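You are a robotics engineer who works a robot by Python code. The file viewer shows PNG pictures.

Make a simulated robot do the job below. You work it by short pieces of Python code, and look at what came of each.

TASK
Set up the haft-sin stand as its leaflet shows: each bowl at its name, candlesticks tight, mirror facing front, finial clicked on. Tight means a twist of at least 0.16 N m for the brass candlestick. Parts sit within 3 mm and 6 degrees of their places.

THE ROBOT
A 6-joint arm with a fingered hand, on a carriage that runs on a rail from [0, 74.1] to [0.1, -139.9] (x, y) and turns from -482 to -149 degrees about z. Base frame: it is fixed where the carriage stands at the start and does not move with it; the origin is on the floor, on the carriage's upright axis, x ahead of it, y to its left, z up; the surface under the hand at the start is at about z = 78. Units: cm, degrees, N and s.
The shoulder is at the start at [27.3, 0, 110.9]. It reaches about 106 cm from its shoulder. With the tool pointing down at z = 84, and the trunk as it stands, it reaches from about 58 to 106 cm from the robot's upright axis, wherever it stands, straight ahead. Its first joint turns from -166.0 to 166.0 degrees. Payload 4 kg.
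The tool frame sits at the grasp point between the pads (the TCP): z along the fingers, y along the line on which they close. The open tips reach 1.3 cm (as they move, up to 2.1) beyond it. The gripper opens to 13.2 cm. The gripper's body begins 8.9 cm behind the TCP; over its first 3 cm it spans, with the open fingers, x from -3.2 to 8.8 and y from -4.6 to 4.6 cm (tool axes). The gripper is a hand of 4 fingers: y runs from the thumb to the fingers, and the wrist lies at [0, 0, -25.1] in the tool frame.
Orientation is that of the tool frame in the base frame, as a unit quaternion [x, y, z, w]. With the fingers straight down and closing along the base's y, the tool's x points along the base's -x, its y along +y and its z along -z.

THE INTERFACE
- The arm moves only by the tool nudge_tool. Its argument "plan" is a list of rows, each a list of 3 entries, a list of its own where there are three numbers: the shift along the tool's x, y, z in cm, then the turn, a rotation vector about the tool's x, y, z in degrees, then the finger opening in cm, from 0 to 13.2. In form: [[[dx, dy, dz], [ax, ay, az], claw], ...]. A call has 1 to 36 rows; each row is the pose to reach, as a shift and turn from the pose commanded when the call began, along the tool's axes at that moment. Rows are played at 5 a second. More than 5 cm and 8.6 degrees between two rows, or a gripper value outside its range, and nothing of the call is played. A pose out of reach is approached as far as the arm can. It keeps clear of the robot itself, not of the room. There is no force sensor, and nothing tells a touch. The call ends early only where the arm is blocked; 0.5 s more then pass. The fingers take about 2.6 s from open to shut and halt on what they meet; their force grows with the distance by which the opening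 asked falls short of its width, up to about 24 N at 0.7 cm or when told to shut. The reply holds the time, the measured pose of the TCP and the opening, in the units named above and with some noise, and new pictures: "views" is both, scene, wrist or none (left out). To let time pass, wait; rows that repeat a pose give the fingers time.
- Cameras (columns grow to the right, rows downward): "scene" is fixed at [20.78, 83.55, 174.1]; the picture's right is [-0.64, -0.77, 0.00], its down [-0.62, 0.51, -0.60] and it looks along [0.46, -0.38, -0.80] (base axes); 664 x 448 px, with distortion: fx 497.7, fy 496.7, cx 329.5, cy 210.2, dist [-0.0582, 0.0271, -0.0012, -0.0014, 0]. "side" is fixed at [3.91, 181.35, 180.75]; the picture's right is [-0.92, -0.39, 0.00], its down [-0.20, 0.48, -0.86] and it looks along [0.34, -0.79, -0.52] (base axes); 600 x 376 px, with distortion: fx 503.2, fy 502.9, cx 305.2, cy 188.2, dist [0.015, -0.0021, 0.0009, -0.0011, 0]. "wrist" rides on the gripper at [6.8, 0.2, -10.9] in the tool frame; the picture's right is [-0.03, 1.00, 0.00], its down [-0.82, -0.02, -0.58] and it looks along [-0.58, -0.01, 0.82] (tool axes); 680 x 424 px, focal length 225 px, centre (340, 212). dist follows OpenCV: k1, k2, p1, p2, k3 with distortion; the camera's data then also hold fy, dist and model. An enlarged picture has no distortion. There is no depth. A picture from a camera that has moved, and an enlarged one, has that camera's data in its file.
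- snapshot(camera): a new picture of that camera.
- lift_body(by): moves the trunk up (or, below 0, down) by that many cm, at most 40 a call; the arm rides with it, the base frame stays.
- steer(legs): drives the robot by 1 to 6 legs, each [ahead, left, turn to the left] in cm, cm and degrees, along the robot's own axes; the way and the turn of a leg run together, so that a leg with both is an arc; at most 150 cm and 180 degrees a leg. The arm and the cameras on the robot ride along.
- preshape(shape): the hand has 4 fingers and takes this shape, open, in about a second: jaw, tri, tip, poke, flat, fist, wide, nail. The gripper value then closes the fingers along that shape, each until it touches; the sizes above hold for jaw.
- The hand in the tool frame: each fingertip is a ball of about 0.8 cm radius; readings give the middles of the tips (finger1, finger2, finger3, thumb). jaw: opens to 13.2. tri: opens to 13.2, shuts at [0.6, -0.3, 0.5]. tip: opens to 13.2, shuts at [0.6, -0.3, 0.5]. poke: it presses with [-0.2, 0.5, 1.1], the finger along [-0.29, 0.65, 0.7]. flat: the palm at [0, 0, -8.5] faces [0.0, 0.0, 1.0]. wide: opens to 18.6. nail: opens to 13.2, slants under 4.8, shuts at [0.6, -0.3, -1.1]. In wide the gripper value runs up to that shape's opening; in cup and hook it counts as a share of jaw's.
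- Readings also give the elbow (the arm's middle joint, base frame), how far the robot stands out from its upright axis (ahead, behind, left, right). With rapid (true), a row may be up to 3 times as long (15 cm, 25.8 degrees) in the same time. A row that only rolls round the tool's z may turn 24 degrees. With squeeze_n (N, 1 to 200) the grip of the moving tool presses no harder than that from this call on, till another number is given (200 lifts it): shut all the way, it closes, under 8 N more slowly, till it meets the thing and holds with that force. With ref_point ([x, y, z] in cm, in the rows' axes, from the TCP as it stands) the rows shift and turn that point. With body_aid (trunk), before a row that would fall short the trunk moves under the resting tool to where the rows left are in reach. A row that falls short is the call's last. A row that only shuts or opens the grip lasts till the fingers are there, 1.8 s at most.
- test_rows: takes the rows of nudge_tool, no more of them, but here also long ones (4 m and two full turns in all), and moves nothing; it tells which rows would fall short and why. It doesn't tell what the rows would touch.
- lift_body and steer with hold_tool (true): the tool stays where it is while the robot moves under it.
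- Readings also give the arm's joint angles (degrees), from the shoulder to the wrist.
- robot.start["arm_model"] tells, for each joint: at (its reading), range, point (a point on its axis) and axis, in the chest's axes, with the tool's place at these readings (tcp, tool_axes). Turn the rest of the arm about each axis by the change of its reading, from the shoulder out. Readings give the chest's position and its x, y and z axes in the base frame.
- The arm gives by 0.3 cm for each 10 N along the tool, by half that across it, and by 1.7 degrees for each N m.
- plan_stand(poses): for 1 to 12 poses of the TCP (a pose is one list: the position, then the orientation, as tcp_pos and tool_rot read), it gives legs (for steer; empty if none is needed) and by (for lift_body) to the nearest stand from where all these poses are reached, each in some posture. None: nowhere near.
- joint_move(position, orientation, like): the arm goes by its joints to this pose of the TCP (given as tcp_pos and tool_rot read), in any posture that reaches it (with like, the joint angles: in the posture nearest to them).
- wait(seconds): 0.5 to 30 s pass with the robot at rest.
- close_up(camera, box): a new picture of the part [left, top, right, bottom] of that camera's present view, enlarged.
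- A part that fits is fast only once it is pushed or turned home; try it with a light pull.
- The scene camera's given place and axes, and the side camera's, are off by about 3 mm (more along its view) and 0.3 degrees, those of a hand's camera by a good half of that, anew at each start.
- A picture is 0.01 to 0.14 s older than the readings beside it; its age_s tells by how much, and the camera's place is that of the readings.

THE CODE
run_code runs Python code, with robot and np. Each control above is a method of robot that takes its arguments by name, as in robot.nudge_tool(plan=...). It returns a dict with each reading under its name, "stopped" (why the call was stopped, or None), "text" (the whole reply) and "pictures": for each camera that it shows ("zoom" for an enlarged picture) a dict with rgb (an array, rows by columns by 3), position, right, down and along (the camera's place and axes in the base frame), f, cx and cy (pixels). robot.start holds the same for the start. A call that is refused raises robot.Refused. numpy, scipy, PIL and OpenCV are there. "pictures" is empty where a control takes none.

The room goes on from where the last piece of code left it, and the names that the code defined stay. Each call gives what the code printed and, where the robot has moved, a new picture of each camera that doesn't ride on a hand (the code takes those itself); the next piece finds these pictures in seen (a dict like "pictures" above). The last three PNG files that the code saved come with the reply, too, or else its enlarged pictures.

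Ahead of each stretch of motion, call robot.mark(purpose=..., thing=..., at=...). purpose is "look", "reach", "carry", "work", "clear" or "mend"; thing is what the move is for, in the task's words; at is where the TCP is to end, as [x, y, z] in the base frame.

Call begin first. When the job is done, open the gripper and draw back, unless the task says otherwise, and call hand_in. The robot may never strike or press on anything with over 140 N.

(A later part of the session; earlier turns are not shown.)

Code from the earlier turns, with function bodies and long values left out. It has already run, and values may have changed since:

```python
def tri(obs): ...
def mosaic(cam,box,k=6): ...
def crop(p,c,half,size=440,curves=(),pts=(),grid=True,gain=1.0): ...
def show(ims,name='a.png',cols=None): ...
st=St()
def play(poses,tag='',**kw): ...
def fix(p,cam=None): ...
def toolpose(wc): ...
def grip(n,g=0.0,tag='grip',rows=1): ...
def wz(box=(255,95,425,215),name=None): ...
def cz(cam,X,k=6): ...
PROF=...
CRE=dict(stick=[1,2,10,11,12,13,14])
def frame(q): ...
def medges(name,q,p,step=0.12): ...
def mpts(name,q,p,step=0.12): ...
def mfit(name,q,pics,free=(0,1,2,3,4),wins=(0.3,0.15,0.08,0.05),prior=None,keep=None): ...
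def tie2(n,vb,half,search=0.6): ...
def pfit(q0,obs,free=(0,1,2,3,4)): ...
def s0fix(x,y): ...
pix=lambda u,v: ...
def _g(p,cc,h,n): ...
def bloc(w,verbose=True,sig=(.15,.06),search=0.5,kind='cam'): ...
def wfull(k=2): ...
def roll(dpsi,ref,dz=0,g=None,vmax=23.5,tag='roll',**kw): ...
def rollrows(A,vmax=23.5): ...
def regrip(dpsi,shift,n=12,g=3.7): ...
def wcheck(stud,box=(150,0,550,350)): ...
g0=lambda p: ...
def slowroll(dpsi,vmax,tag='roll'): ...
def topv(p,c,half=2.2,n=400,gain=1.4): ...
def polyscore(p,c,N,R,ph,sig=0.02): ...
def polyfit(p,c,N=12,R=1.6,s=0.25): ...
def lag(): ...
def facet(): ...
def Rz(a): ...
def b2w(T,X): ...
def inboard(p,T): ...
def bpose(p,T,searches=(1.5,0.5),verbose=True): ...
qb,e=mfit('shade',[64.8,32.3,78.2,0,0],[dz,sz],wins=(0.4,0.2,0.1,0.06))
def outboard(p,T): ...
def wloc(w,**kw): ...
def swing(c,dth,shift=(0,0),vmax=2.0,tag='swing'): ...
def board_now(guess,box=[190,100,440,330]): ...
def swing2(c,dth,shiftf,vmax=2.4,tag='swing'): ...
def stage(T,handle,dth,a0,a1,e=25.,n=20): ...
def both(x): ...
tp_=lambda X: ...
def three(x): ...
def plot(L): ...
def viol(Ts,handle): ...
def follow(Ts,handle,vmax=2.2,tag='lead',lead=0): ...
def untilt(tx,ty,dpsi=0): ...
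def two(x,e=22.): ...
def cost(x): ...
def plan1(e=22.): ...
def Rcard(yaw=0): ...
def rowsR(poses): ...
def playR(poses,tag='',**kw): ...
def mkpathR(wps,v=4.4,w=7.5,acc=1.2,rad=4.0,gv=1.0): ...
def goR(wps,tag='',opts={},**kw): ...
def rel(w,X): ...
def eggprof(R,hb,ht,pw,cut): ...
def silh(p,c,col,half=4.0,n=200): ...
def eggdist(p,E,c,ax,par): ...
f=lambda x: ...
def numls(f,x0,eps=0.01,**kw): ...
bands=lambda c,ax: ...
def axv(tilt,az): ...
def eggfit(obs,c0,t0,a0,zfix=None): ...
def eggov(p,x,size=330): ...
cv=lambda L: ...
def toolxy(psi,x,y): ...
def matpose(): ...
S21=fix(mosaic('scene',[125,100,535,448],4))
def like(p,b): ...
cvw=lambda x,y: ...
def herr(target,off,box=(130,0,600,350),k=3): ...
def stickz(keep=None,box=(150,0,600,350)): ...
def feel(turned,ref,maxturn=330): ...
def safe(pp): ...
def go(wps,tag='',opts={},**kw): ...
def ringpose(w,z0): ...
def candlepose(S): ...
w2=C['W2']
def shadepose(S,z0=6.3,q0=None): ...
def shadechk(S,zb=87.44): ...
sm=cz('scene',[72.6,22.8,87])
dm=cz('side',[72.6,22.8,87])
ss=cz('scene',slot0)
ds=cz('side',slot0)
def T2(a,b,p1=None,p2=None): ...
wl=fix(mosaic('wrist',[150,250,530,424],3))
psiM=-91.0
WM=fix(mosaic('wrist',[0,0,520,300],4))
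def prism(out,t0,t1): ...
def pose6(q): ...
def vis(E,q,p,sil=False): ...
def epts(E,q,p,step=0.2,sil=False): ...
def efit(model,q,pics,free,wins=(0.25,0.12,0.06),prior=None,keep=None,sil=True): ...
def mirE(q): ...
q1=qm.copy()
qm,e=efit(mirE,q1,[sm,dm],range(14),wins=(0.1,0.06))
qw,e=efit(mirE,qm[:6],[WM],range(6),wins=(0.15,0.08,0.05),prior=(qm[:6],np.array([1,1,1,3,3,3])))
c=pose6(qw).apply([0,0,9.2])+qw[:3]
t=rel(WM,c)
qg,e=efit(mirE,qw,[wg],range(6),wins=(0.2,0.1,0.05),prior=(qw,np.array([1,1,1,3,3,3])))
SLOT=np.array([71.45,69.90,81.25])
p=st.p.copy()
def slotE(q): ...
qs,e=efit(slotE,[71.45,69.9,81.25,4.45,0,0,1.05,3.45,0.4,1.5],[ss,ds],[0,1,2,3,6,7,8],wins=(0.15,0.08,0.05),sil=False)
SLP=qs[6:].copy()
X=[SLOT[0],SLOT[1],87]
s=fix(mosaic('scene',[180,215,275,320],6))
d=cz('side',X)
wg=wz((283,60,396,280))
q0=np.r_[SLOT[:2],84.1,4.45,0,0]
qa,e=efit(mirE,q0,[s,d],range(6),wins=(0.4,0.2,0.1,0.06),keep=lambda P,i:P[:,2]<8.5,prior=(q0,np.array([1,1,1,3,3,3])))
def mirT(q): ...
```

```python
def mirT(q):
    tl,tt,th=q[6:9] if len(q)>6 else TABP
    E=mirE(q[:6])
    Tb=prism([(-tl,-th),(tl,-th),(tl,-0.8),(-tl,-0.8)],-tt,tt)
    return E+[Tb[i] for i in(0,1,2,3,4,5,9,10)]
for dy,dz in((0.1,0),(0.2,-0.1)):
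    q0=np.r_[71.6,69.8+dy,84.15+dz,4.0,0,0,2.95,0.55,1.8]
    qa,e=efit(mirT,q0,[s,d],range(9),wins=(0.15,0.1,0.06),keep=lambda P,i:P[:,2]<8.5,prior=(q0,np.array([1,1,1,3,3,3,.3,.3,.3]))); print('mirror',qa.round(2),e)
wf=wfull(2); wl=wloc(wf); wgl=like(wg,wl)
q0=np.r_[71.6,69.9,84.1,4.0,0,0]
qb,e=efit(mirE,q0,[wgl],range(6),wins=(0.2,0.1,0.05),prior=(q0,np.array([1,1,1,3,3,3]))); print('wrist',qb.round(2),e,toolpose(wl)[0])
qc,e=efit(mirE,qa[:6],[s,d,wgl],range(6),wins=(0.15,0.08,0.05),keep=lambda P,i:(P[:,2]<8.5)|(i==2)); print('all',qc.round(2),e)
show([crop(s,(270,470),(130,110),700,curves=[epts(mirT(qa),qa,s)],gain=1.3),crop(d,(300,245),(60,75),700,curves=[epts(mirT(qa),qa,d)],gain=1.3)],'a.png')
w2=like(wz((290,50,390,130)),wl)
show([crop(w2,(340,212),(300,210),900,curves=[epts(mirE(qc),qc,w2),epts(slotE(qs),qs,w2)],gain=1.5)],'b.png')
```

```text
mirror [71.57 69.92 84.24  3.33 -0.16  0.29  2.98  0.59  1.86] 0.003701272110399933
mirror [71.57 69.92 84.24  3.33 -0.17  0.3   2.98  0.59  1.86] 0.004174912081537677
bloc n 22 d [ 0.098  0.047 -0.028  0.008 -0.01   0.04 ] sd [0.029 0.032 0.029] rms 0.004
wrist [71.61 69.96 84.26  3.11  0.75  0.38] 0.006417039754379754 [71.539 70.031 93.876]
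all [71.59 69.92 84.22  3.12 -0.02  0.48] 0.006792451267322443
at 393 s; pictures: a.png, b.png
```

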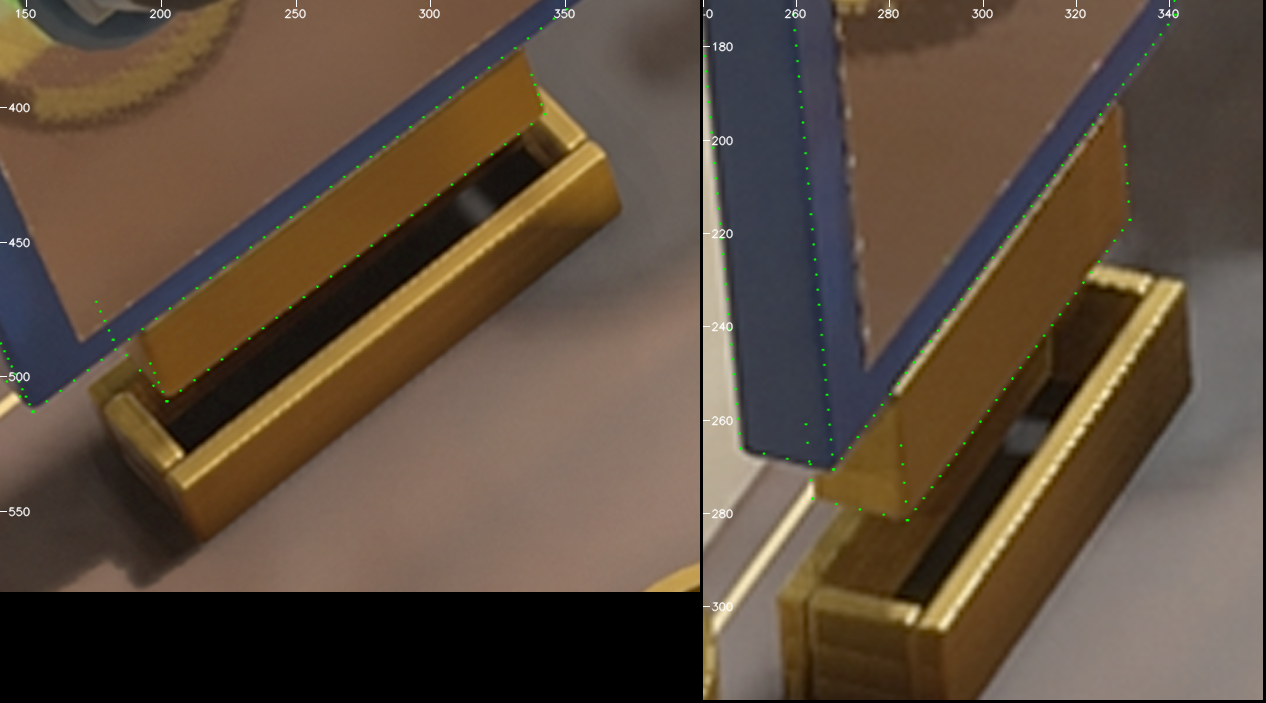

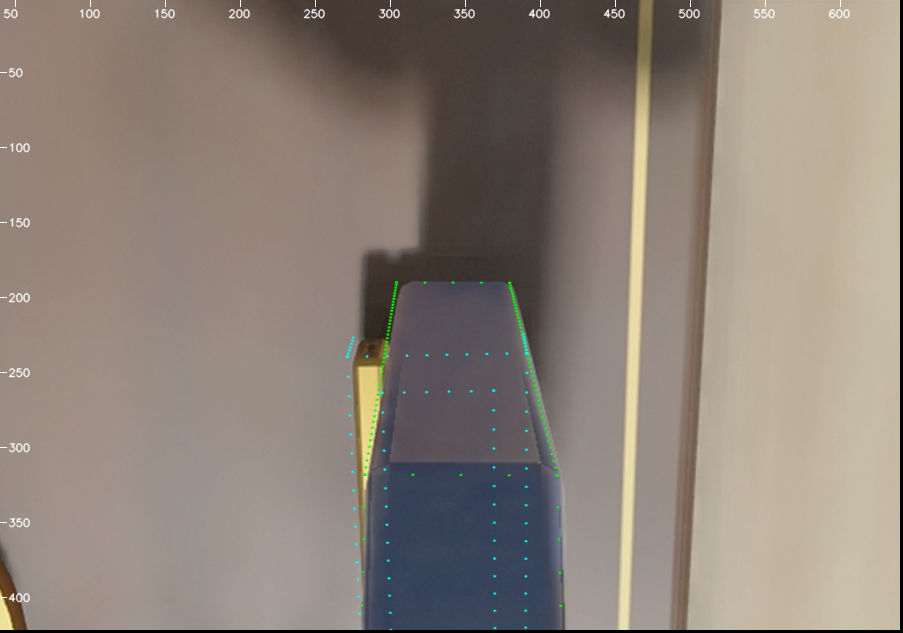

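```python
TABP=qa[6:9].copy()
p=st.p+[-0.08,0.0,-0.85]
go([(p[0],p[1],p[2],st.psi+1.2,0,0.6)],'near slot')
def mirmeas(q0):
    s=fix(mosaic('scene',[180,215,275,320],6)); d=cz('side',[SLOT[0],SLOT[1],87])
    qa,e=efit(mirT,q0,[s,d],range(6),wins=(0.15,0.1,0.06),keep=lambda P,i:P[:,2]<8.5,prior=(q0,np.array([1,1,1,3,3,3]))); print('mirror',qa.round(2),e)
    tb=pose6(qa).apply([0,0,-TABP[2]])+qa[:3]; print('tab bottom - slot top, in slot axes',Rz(-qs[3]).apply(tb-qs[:3]).round(3),'yaw',round(qa[3]-qs[3],2))
    c=qs[:3]+[0,0,1.5]
    show([crop(s,c,(130,110),700,curves=[epts(mirT(qa),qa,s,0.4),epts(slotE(qs),qs,s,0.4)],gain=1.3),crop(d,c,(60,75),700,curves=[epts(mirT(qa),qa,d,0.4),epts(slotE(qs),qs,d,0.4)],gain=1.3)],'a.png')
    return qa
qa=mirmeas(np.r_[71.49,69.92,83.39,4.5,0,0.2])
```

```text
near slot t 394.0 tcp [71.64 69.92 93.03] err [0.27 0.02 0.08] dpsi -0.21 tilt [-0.08 -0.08] gap 0.68 j7 24.1 
mirror [71.54 69.88 83.35  4.33 -0.1   0.35] 0.003958087259592492
tab bottom - slot top, in slot axes [ 0.054 -0.062  0.209] yaw -0.14
at 394 s; pictures: scene, side, a.png
```

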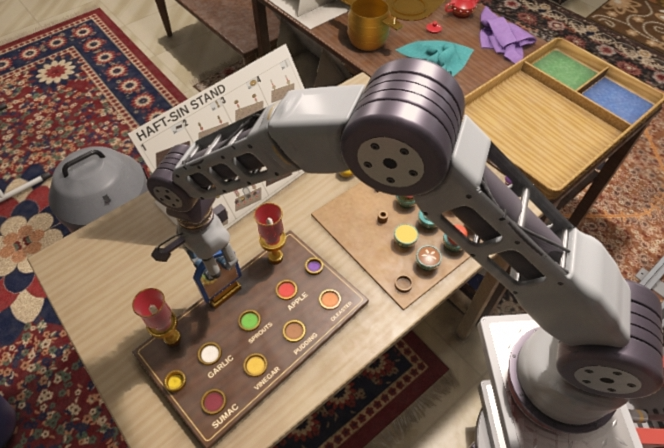

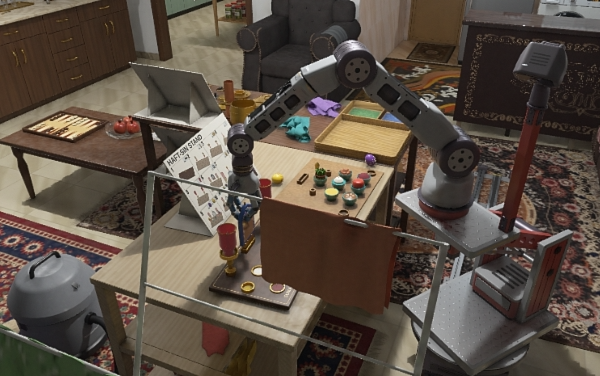

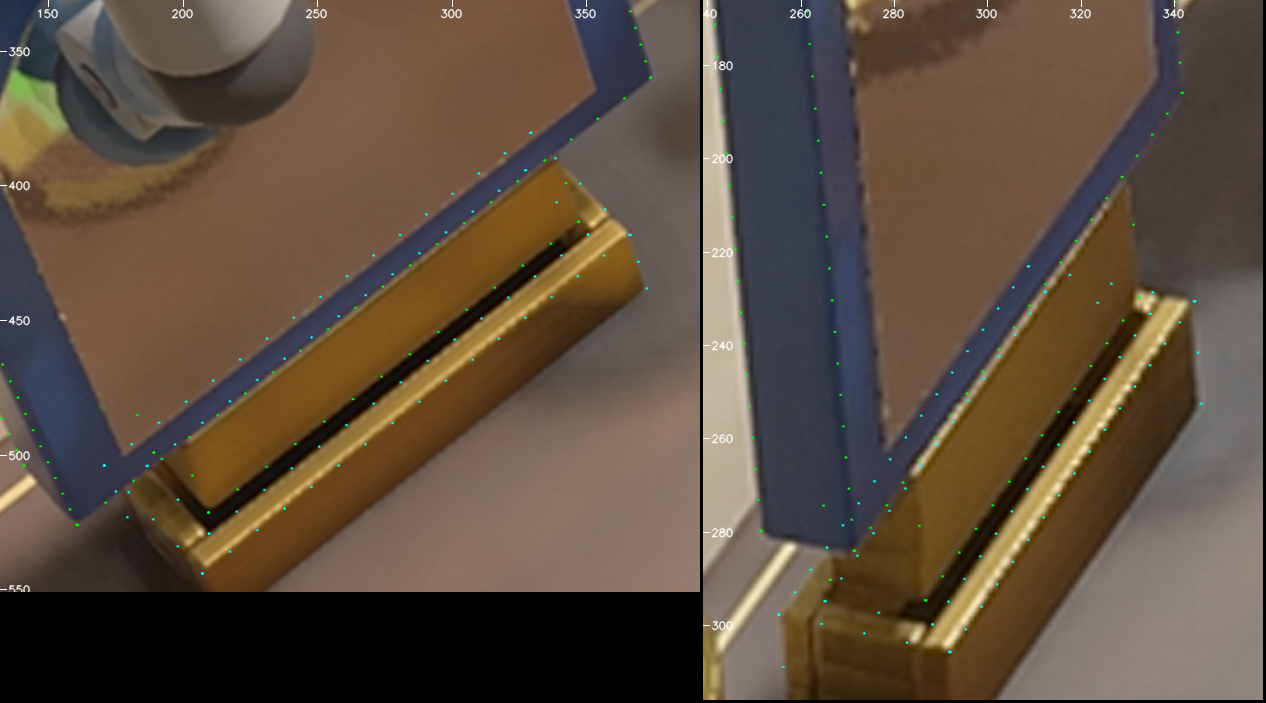

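```python
p=st.p+[-0.07,0.06,0]
play([(p+[0,0,-0.1],st.psi,0),(p+[0,0,-0.3],st.psi,0),(p+[0,0,-0.55],st.psi,0)],'enter')
qa=mirmeas(qa+[-0.05,0.05,-0.5,0,0,0])
```

```text
enter t 395.1 tcp [71.5  70.14 92.34] err [ 0.2   0.18 -0.06] dpsi -0.05 tilt [-0.16 -0.01] gap 0.67 j7 24.3 
mirror [71.56 69.98 82.71  4.08 -0.38 -0.69] 0.00866668286994296
tab bottom - slot top, in slot axes [ 0.109  0.03  -0.439] yaw -0.4
at 395 s; pictures: scene, side, a.png
```

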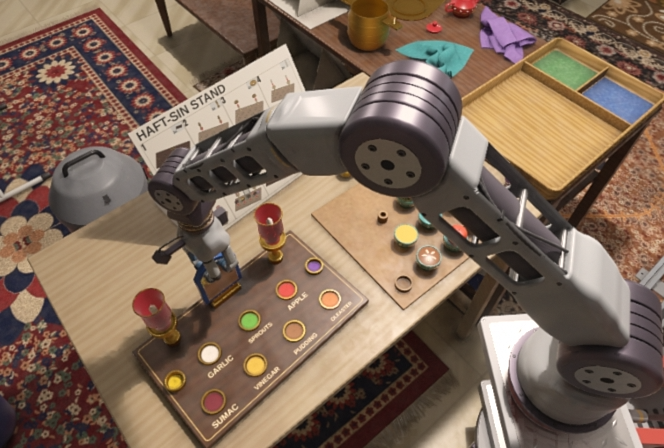

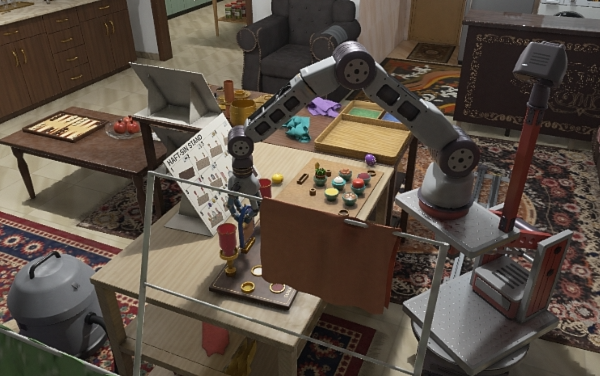

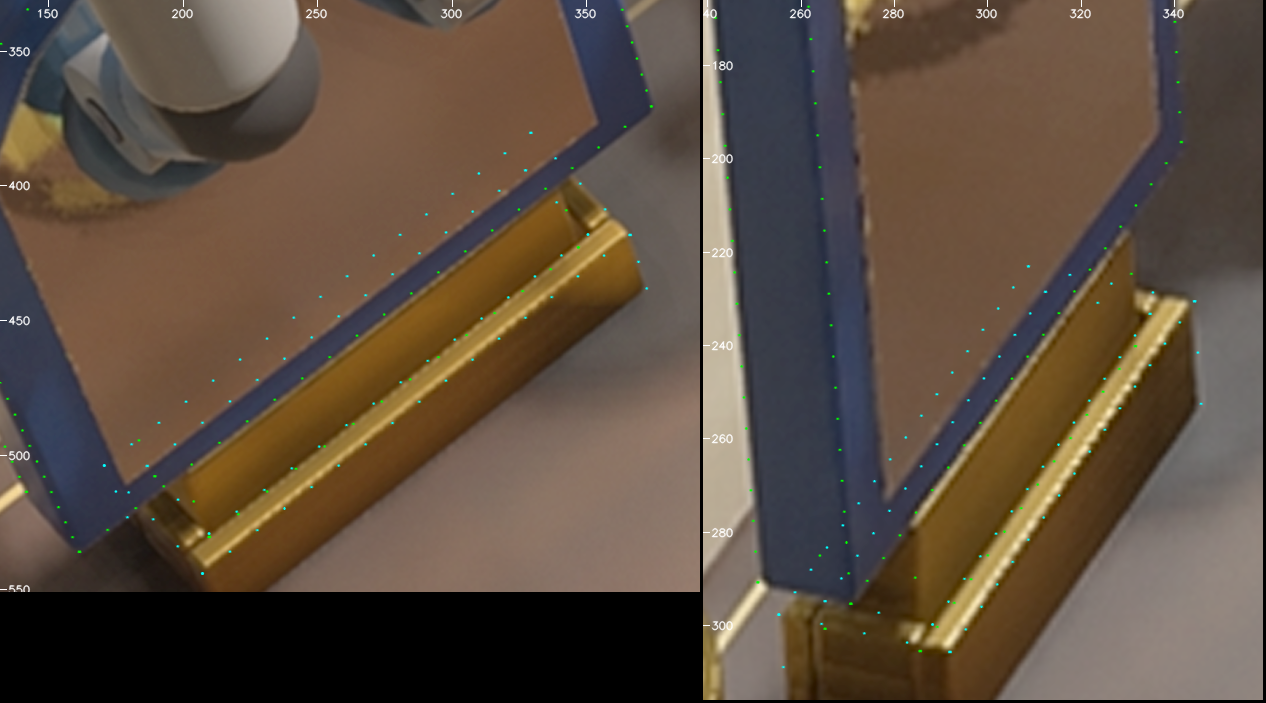

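```python
p=st.p+[0,-0.03,-1.25]
go([(p[0],p[1],p[2],st.psi,0,0.45)],'seat mirror')
def mirpose(q0,hmax=8.5):
    s=fix(mosaic('scene',[180,215,275,320],6)); d=cz('side',[SLOT[0],SLOT[1],88])
    qa,e=efit(mirE,q0,[s,d],range(6),wins=(0.15,0.1,0.06),keep=lambda P,i:P[:,2]<hmax,prior=(q0,np.array([1,1,1,3,3,3]))); print('mirror',qa.round(2),e)
    X=[SLOT[0],SLOT[1],88]
    show([crop(s,X,(170,230),700,curves=[epts(mirE(qa),qa,s,0.4)],gain=1.3),crop(d,X,(110,150),700,curves=[epts(mirE(qa),qa,d,0.4)],gain=1.3)],'a.png')
    return qa,s,d
qa,s,d=mirpose(np.r_[71.48,69.94,81.6,4.3,0,0])
```

```text
seat mirror t 396.2 tcp [71.42 69.96 91.21] err [0.12 0.03 0.06] dpsi -0.21 tilt [-0.08 -0.08] gap 0.65 j7 24.2 
mirror [71.45 69.97 81.68  4.06  0.12  0.17] 0.0035985685924300615
at 396 s; pictures: scene, side, a.png
```

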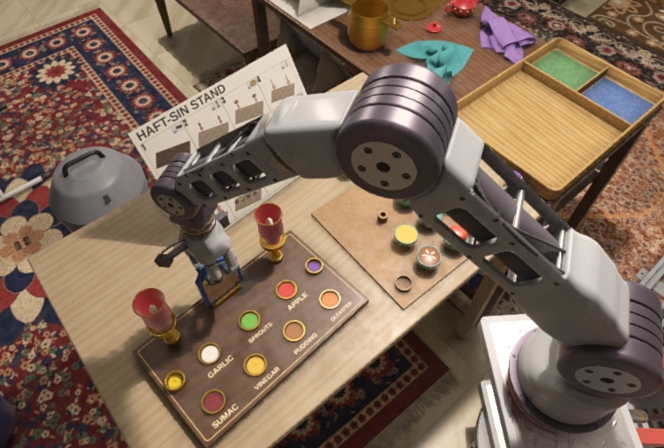

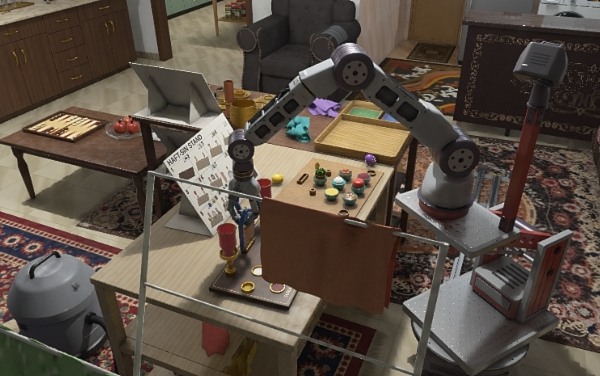

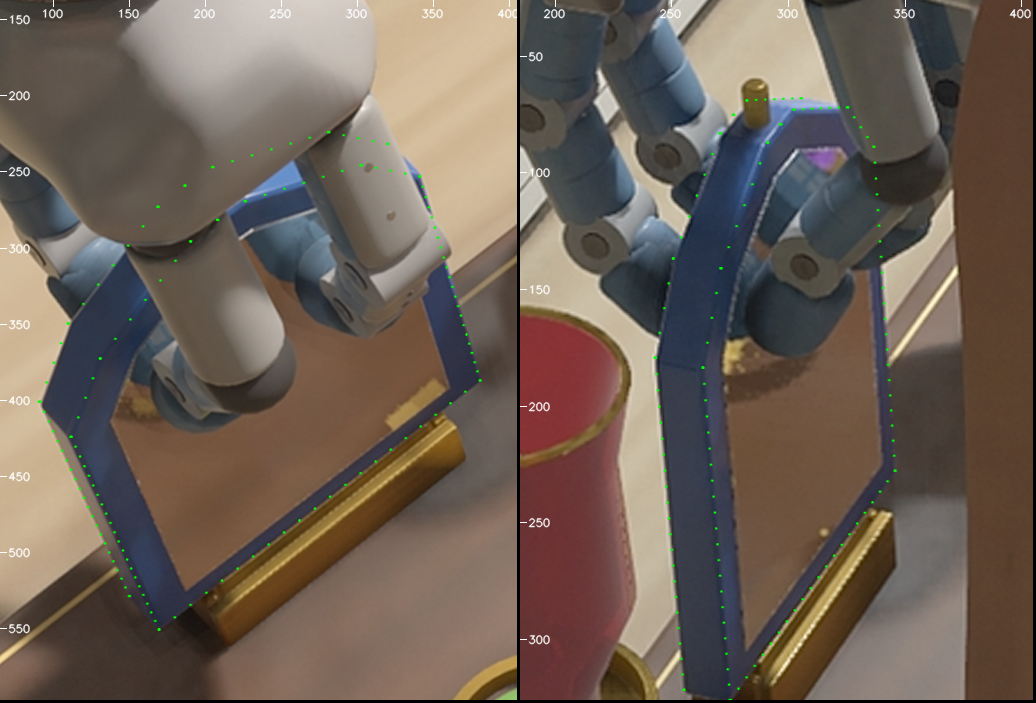

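```python
robot.mark(purpose='clear',thing='mirror',at=[st.p[0],st.p[1],100])
play([(st.p,st.psi,3.6)],'open')
qa,s,d=mirpose(qa)
sf=cz('scene',[70.9,11.5,80]); df=cz('side',[70.9,11.5,80])
show([crop(sf,[70.9,11.5,80],50,600),crop(df,[70.9,11.5,80],35,600)],'b.png')
```

```text
open t 397.6 tcp [71.43 70.01 91.04] err [ 0.13  0.08 -0.11] dpsi -0.12 tilt [0. 0.] gap 3.57 j7 24.2 
mirror [71.43 69.95 81.69  4.23  0.03  0.08] 0.0022877059855609437
at 398 s; pictures: scene, side, a.png, b.png
```

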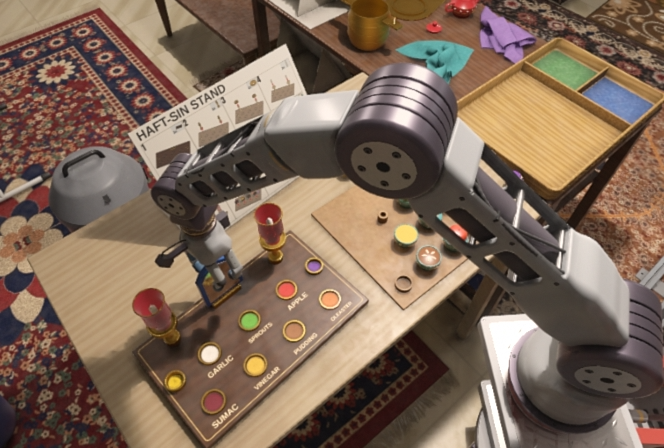

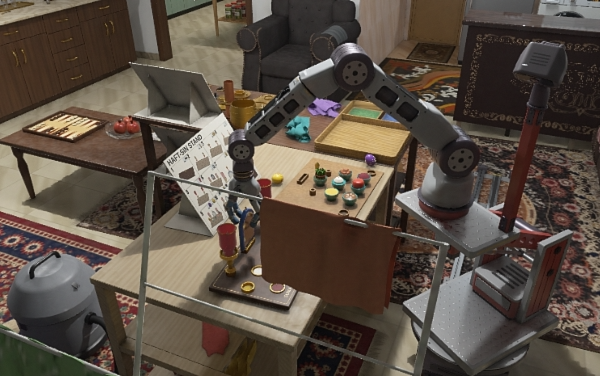

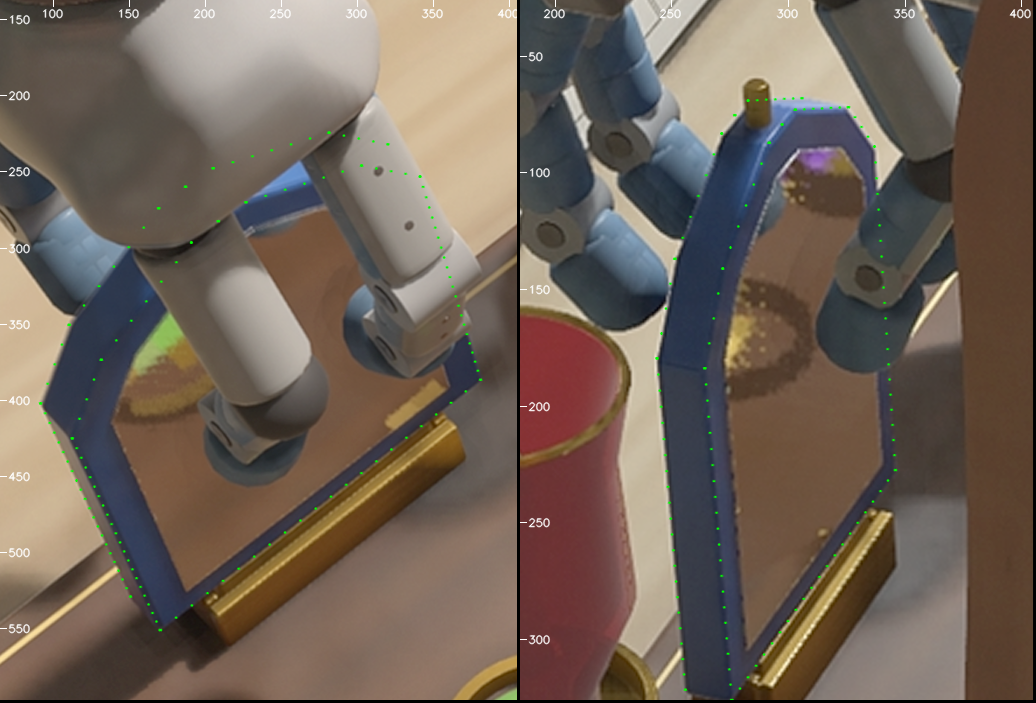

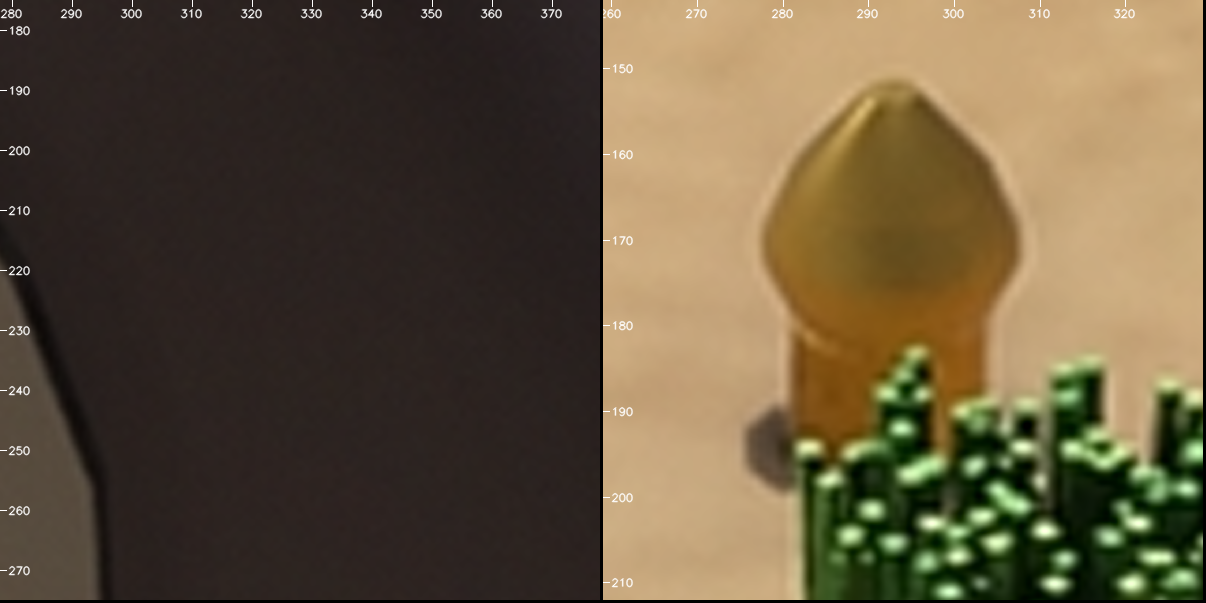

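```python
print(tri([(sf,333,193),(df,293,152.5)]))
PROF['fin']=[(0,0),(0,0.8),(1.3,0.8),(1.4,0.85),(2.1,1.08),(2.9,0.8),(3.7,0.18),(3.7,0)]; CRE['fin']=[1,6]
F0=tri([(sf,333,193),(df,293,152.5)])[0]
qf=np.r_[F0[:2],78.76,0,0]
show([crop(S21,qf[:3]+[0,0,1.6],35,600,curves=[mpts('fin',qf,S21,0.15)]),crop(df,qf[:3]+[0,0,1.6],35,600,curves=[mpts('fin',qf,df,0.15)])],'b.png')
```

```text
(array([71.04 , 11.433, 81.832]), array([0.008, 0.008]))
at 398 s; pictures: b.png
```

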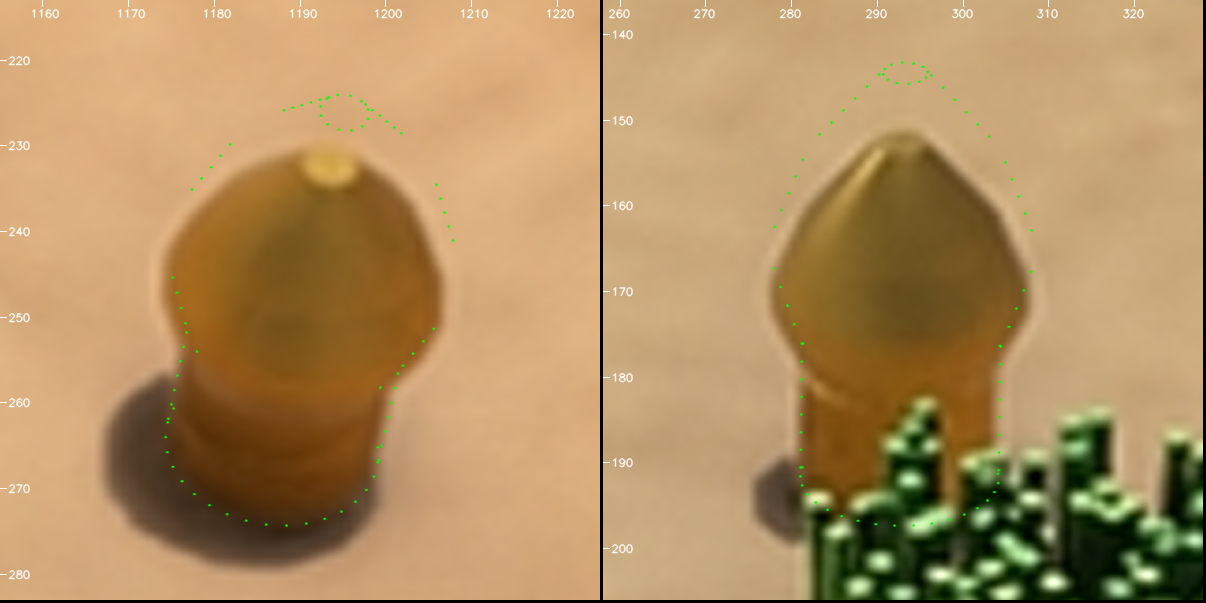

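```python
PROF['fin']=[(0,0),(0,0.78),(1.15,0.78),(1.25,0.82),(1.72,1.07),(2.4,0.8),(3.07,0.18),(3.07,0)]; CRE['fin']=[1,6]
psiF=-37.0
T=np.r_[F0[:2],80.6]-toolxy(psiF,1.82,0)
robot.mark(purpose='reach',thing='finial',at=T.tolist())
p=st.p.copy()
go([(p[0],p[1],102.0,None,3.8),(71.8,50,101.5,-72,3.8),(T[0],T[1],92,psiF,3.8),(T[0],T[1],T[2],psiF,3.8,2.4)],'to finial',rad=[3,6,4])
w=wz((283,100,396,200)); sf=cz('scene',qf[:3]+[0,0,1.5]); df=cz('side',qf[:3]+[0,0,1.5])
q1,e=mfit('fin',qf,[w],free=(0,1)); print(q1.round(2),e,toolpose(w)[0],st.last['fingertips'])
show([crop(w,q1[:3]+[0,0,1.5],(200,150),800,curves=[mpts('fin',q1,w,0.15)],gain=1.3),crop(sf,qf[:3]+[0,0,1.6],100,600)],'a.png')
```

```text
to finial t 402.8 tcp [72.67 10.43 80.62] err [0.177 0.092 0.02 ] dpsi -0.09 tilt [0.04 0.11] gap 3.73 j7 -79.5 
[71.09 11.3  78.76  0.    0.  ] 0.004533471036054352 [72.589 10.267 80.626] [[1.75, 2.72, 0.54], [-1.88, 2.74, 0.55], [-1.77, -2.68, 0.43], [1.86, -2.66, 0.47]]
at 403 s; pictures: scene, side, a.png
```

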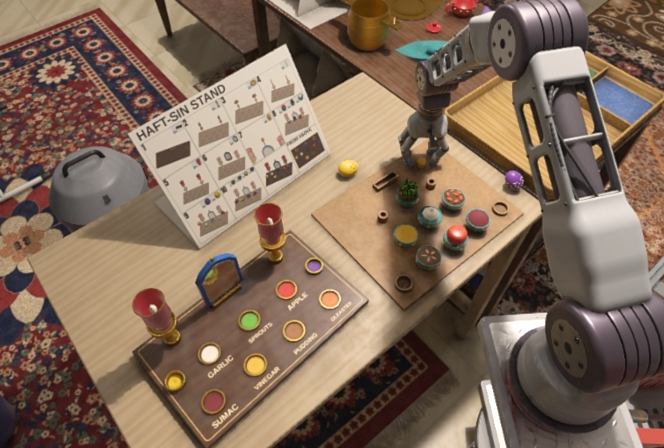

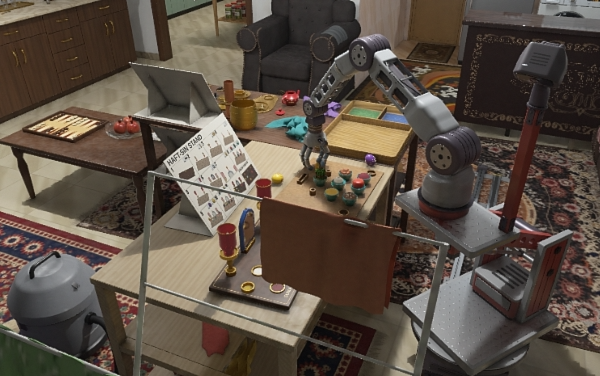

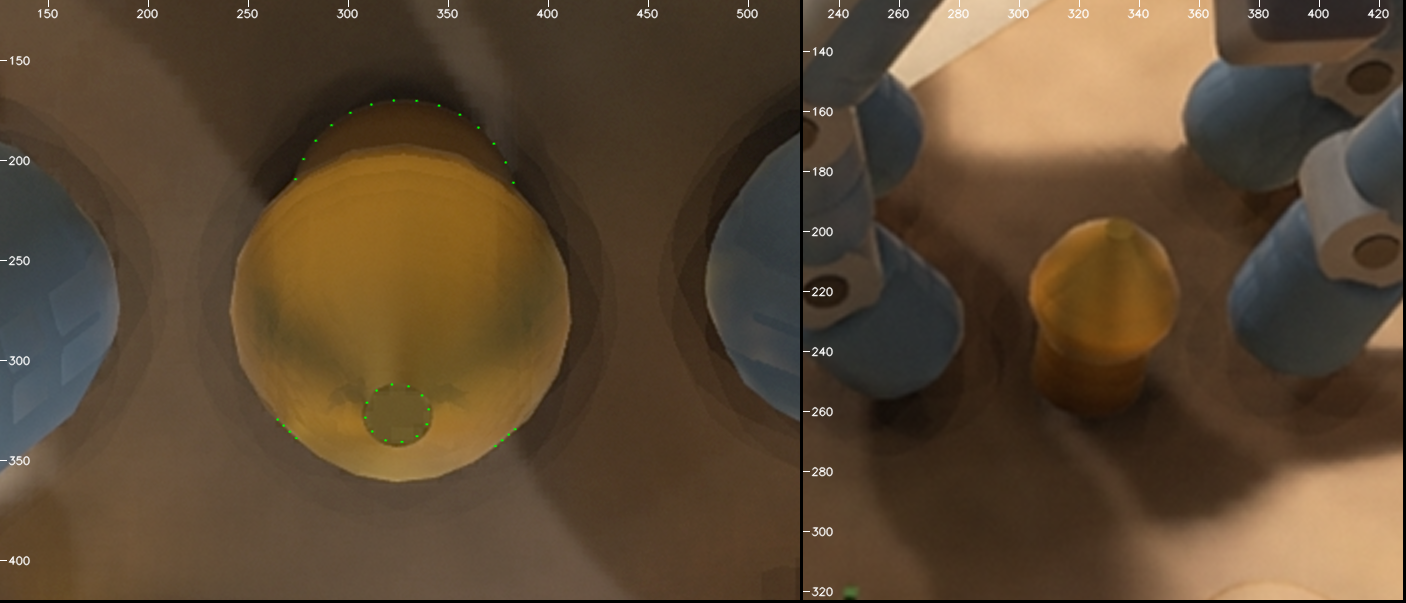

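```python
CRE['fin']=[1,4,6]
t=rel(w,np.r_[q1[:2],80.25]-toolxy(psiF,1.82,0)); print(t)
play([(t,psiF,3.0)],'centre')
grip(7)
def intool(w,X):
    tp,tR=toolpose(w); return tR.inv().apply(np.array(X)-tp)
w=wz((283,100,396,200)); sf=cz('scene',qf[:3]+[0,0,1.5])
q2,e=mfit('fin',q1,[w],free=(0,1,3,4),prior=(q1,np.array([1,1,1,10,10]))); print(q2.round(2),e,intool(w,q2[:3]).round(2))
show([crop(w,q2[:3]+[0,0,1.5],(200,150),800,curves=[mpts('fin',q2,w,0.15)],gain=1.3),crop(sf,qf[:3]+[0,0,1.6],100,600)],'a.png')
```

```text
[72.45  10.273 80.224]
centre t 403.5 tcp [72.64 10.28 80.25] err [0.19  0.007 0.026] dpsi -0.09 tilt [0.07 0.22] gap 2.99 j7 -79.6 
grip t 405.0 tcp [72.64 10.29 80.28] err [0.19  0.017 0.056] dpsi -0.09 tilt [0.07 0.22] gap 0.64 j7 -79.6 
[[1.77, 1.51, 0.59], [-1.8, 0.66, 0.63], [-1.82, -0.85, 0.58], [1.77, -1.57, 0.59]]
[71.15 11.37 78.76  1.06 -0.13] 0.008867704254555431 [1.85 0.01 1.6 ]
at 405 s; pictures: scene, side, a.png
```

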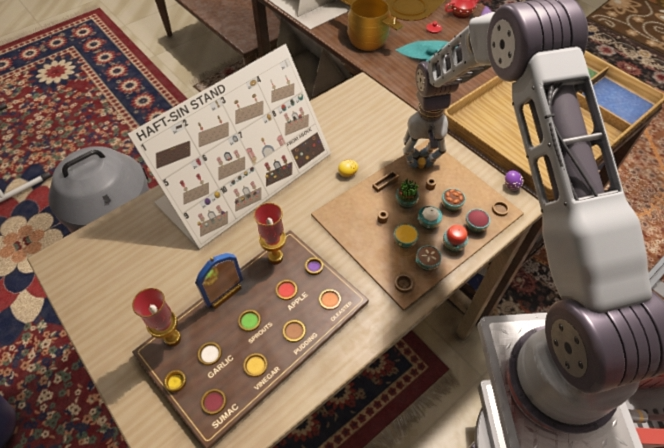

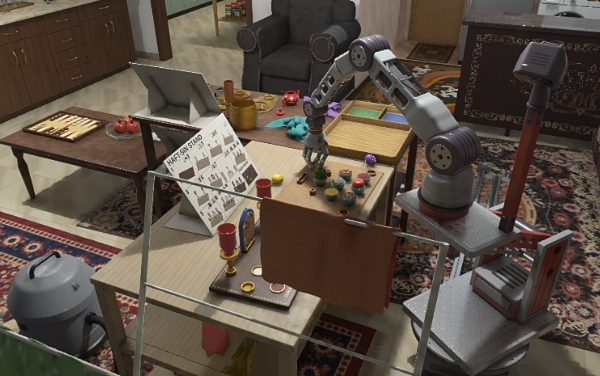

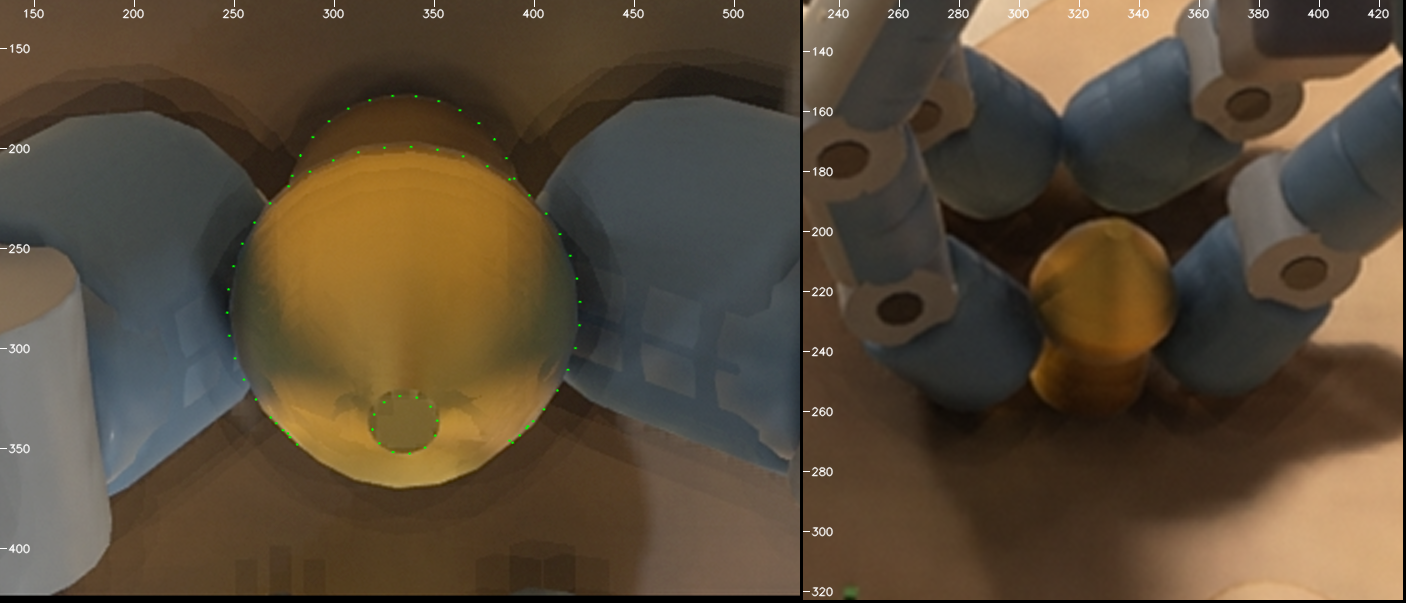

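```python
Wf0=w
PG=np.array([71.45,69.95,94.3])
sp=cz('scene',PG); dp=cz('side',PG)
PROF['peg']=[(0,0),(0,0.27),(0.9,0.27),(1.0,0.2),(1.0,0)]; CRE['peg']=[3]
qp,e=mfit('peg',np.r_[PG,0,0],[sp,dp],free=(0,1,2),wins=(0.15,0.08,0.05)); print(qp.round(3),e)
qa,s,d=mirpose(qa,hmax=20); print(pose6(qa).apply([0,0,12.6])+qa[:3])
show([crop(sp,qp[:3]+[0,0,.5],40,600,curves=[mpts('peg',qp,sp,0.1)]),crop(dp,qp[:3]+[0,0,.5],28,600,curves=[mpts('peg',qp,dp,0.1)]),crop(WM,[72.8,22.5,93.6],70,600,gain=1.5)],'b.png')
```

```text
[71.485 69.918 94.161  0.     0.   ] 0.004472938407298043
mirror [71.47 69.95 81.62  4.32  0.02 -0.11] 0.004737786464141154
[71.442 69.94  94.223]
at 405 s; pictures: a.png, b.png
```

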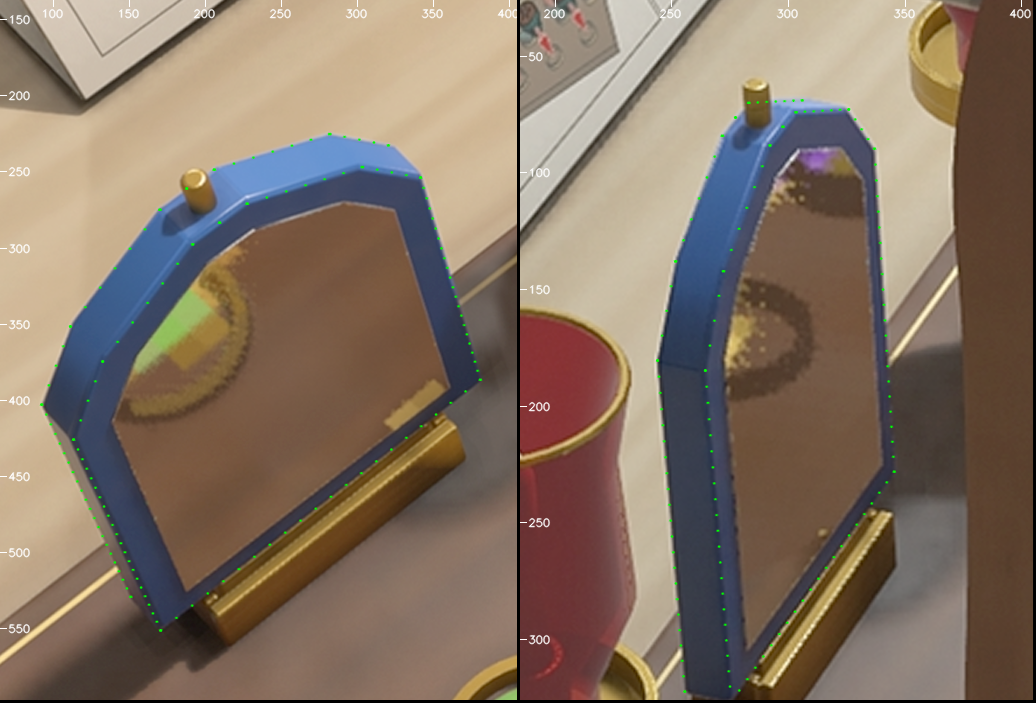

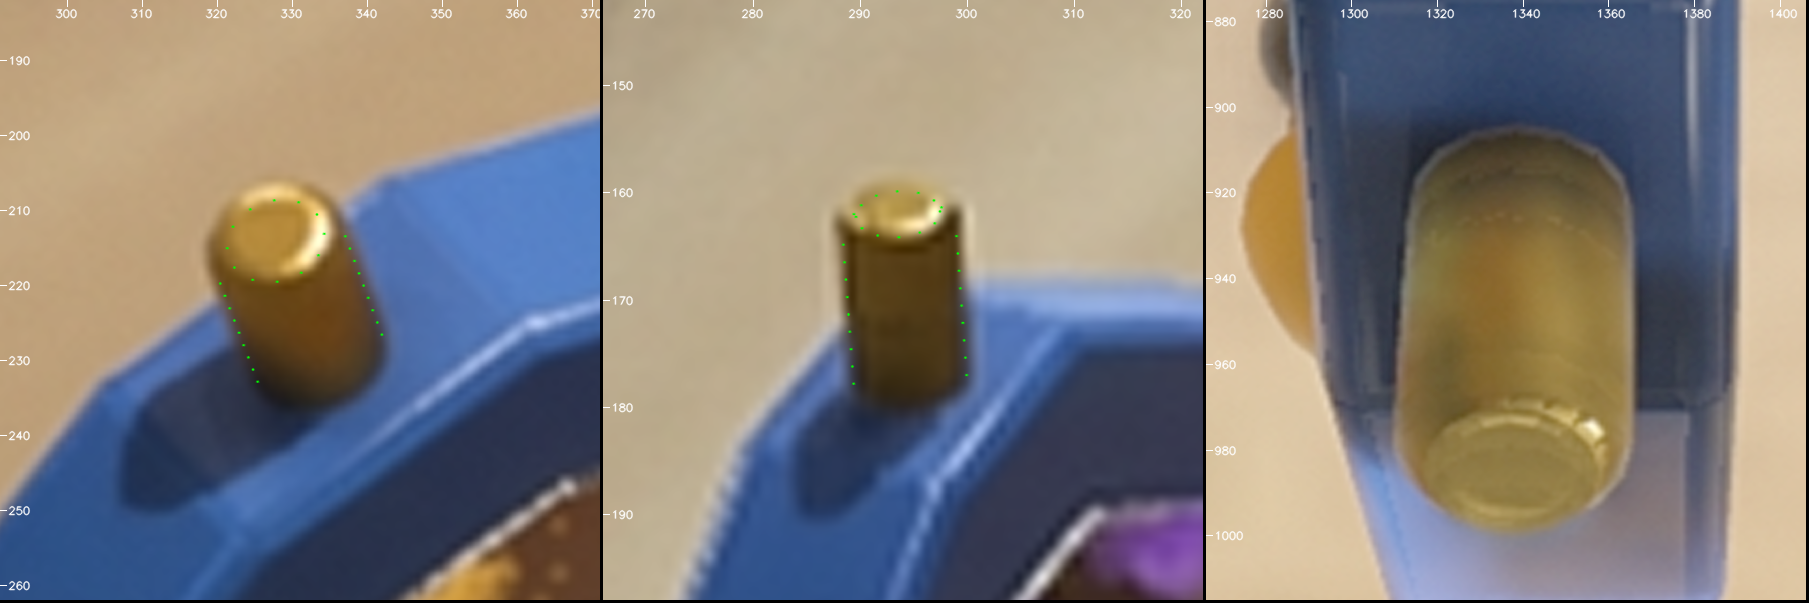

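```python
PG=qp[:3].copy(); PROF['peg']=[(0,0),(0,0.285),(0.92,0.285),(1.01,0.2),(1.01,0)]
T=np.r_[PG[:2],95.18+0.6+1.6]-toolxy(psiF,1.85,0)-[0.15,0.05,0]
robot.mark(purpose='carry',thing='finial',at=(T-[0,0,1.6]).tolist())
p=st.p.copy()
go([(p[0],p[1],86,None,0,1.6),(p[0],p[1]+8,97,None,0,3.6),(T[0],46,102,None,0,4.0),(T[0],T[1],101.5,None,0,3.6),(T[0],T[1],T[2],None,0,1.4)],'carry finial',rad=[3,6,6,2.5],acc=1.0)
print(st.last['fingertips'])
def finmeas(q0,fitpeg=True):
    s=cz('scene',q0[:3]+[0,0,1]); d=cz('side',q0[:3]+[0,0,1]); w=wz((283,100,396,200))
    qq,e=mfit('fin',q0,[s,d],wins=(0.25,0.12,0.06),prior=(q0,np.array([1,1,1,5,5]))); print('fixed',qq.round(2),round(e,4),'rel peg',(qq[:3]-PG).round(2))
    qw,e=mfit('fin',q0,[w],prior=(q0,np.array([1,1,.3,10,10]))); print('wrist',qw.round(2),round(e,4),'in tool',intool(w,qw[:3]).round(2))
    pq=np.r_[PG,0,0]; c=(qq[:3]+PG)/2+[0,0,1.2]
    show([crop(s,c,70,560,curves=[mpts('fin',qq,s,0.15),mpts('peg',pq,s,0.15)],gain=1.3),crop(d,c,55,560,curves=[mpts('fin',qq,d,0.15),mpts('peg',pq,d,0.15)],gain=1.3),crop(w,qw[:3]+[0,0,1],170,560,curves=[mpts('fin',qw,w,0.15),mpts('peg',pq,w,0.15)],gain=1.3)],'a.png')
    return qq,qw,s,d,w
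qq,qw,s,d,w=finmeas(np.r_[PG[:2],95.78,0,0])
```

```text
carry finial t 410.2 tcp [72.95 68.94 97.38] err [0.138 0.186 0.   ] dpsi -0.09 tilt [0.04 0.11] gap 0.81 j7 -24.6 
[[1.77, 1.4, 0.43], [-1.86, 0.46, 0.4], [-1.73, -0.61, 0.48], [1.92, -1.34, 0.48]]
fixed [71.29 70.02 95.91  0.61  0.53] 0.008 rel peg [-0.2   0.1   1.75]
wrist [71.21 69.98 96.04  1.33  0.14] 0.0051 in tool [1.82 0.01 1.51]
at 410 s; pictures: scene, side, a.png
```

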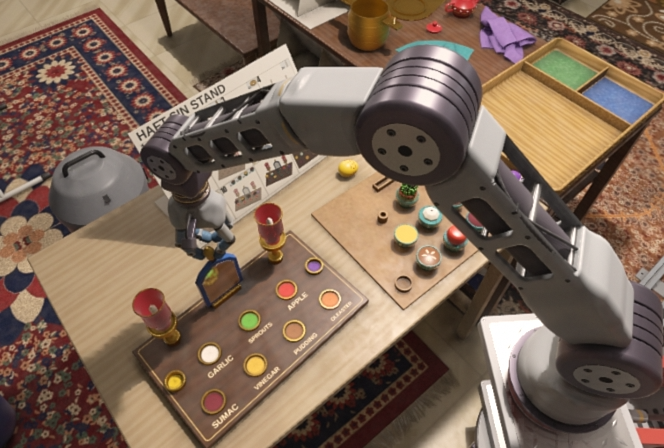

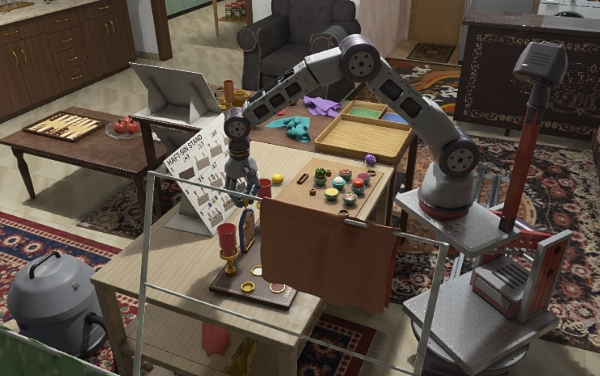

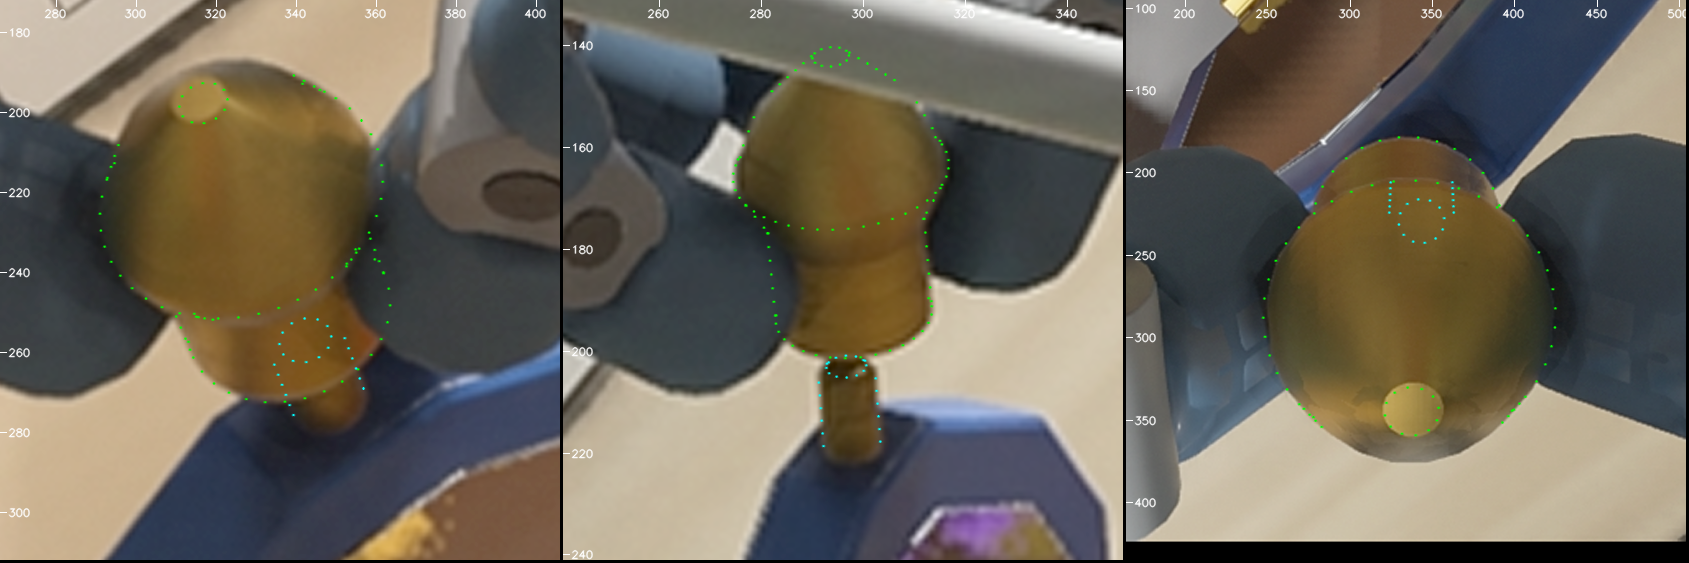

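```python
p=st.p+[0.16,-0.08,-0.53]
go([(p[0],p[1],p[2],None,0,0.4)],'near peg')
qq,qw,s,d,w=finmeas(np.r_[PG[:2],95.38,0.6,0.4])
```

```text
near peg t 411.0 tcp [73.09 68.88 96.79] err [ 0.118  0.206 -0.06 ] dpsi -0.09 tilt [0.07 0.22] gap 0.81 j7 -24.8 
fixed [71.5  69.87 95.35  1.06  0.43] 0.0056 rel peg [ 0.02 -0.04  1.19]
wrist [71.46 69.83 95.35  1.44  0.42] 0.0059 in tool [1.84 0.   1.48]
at 411 s; pictures: scene, side, a.png
```

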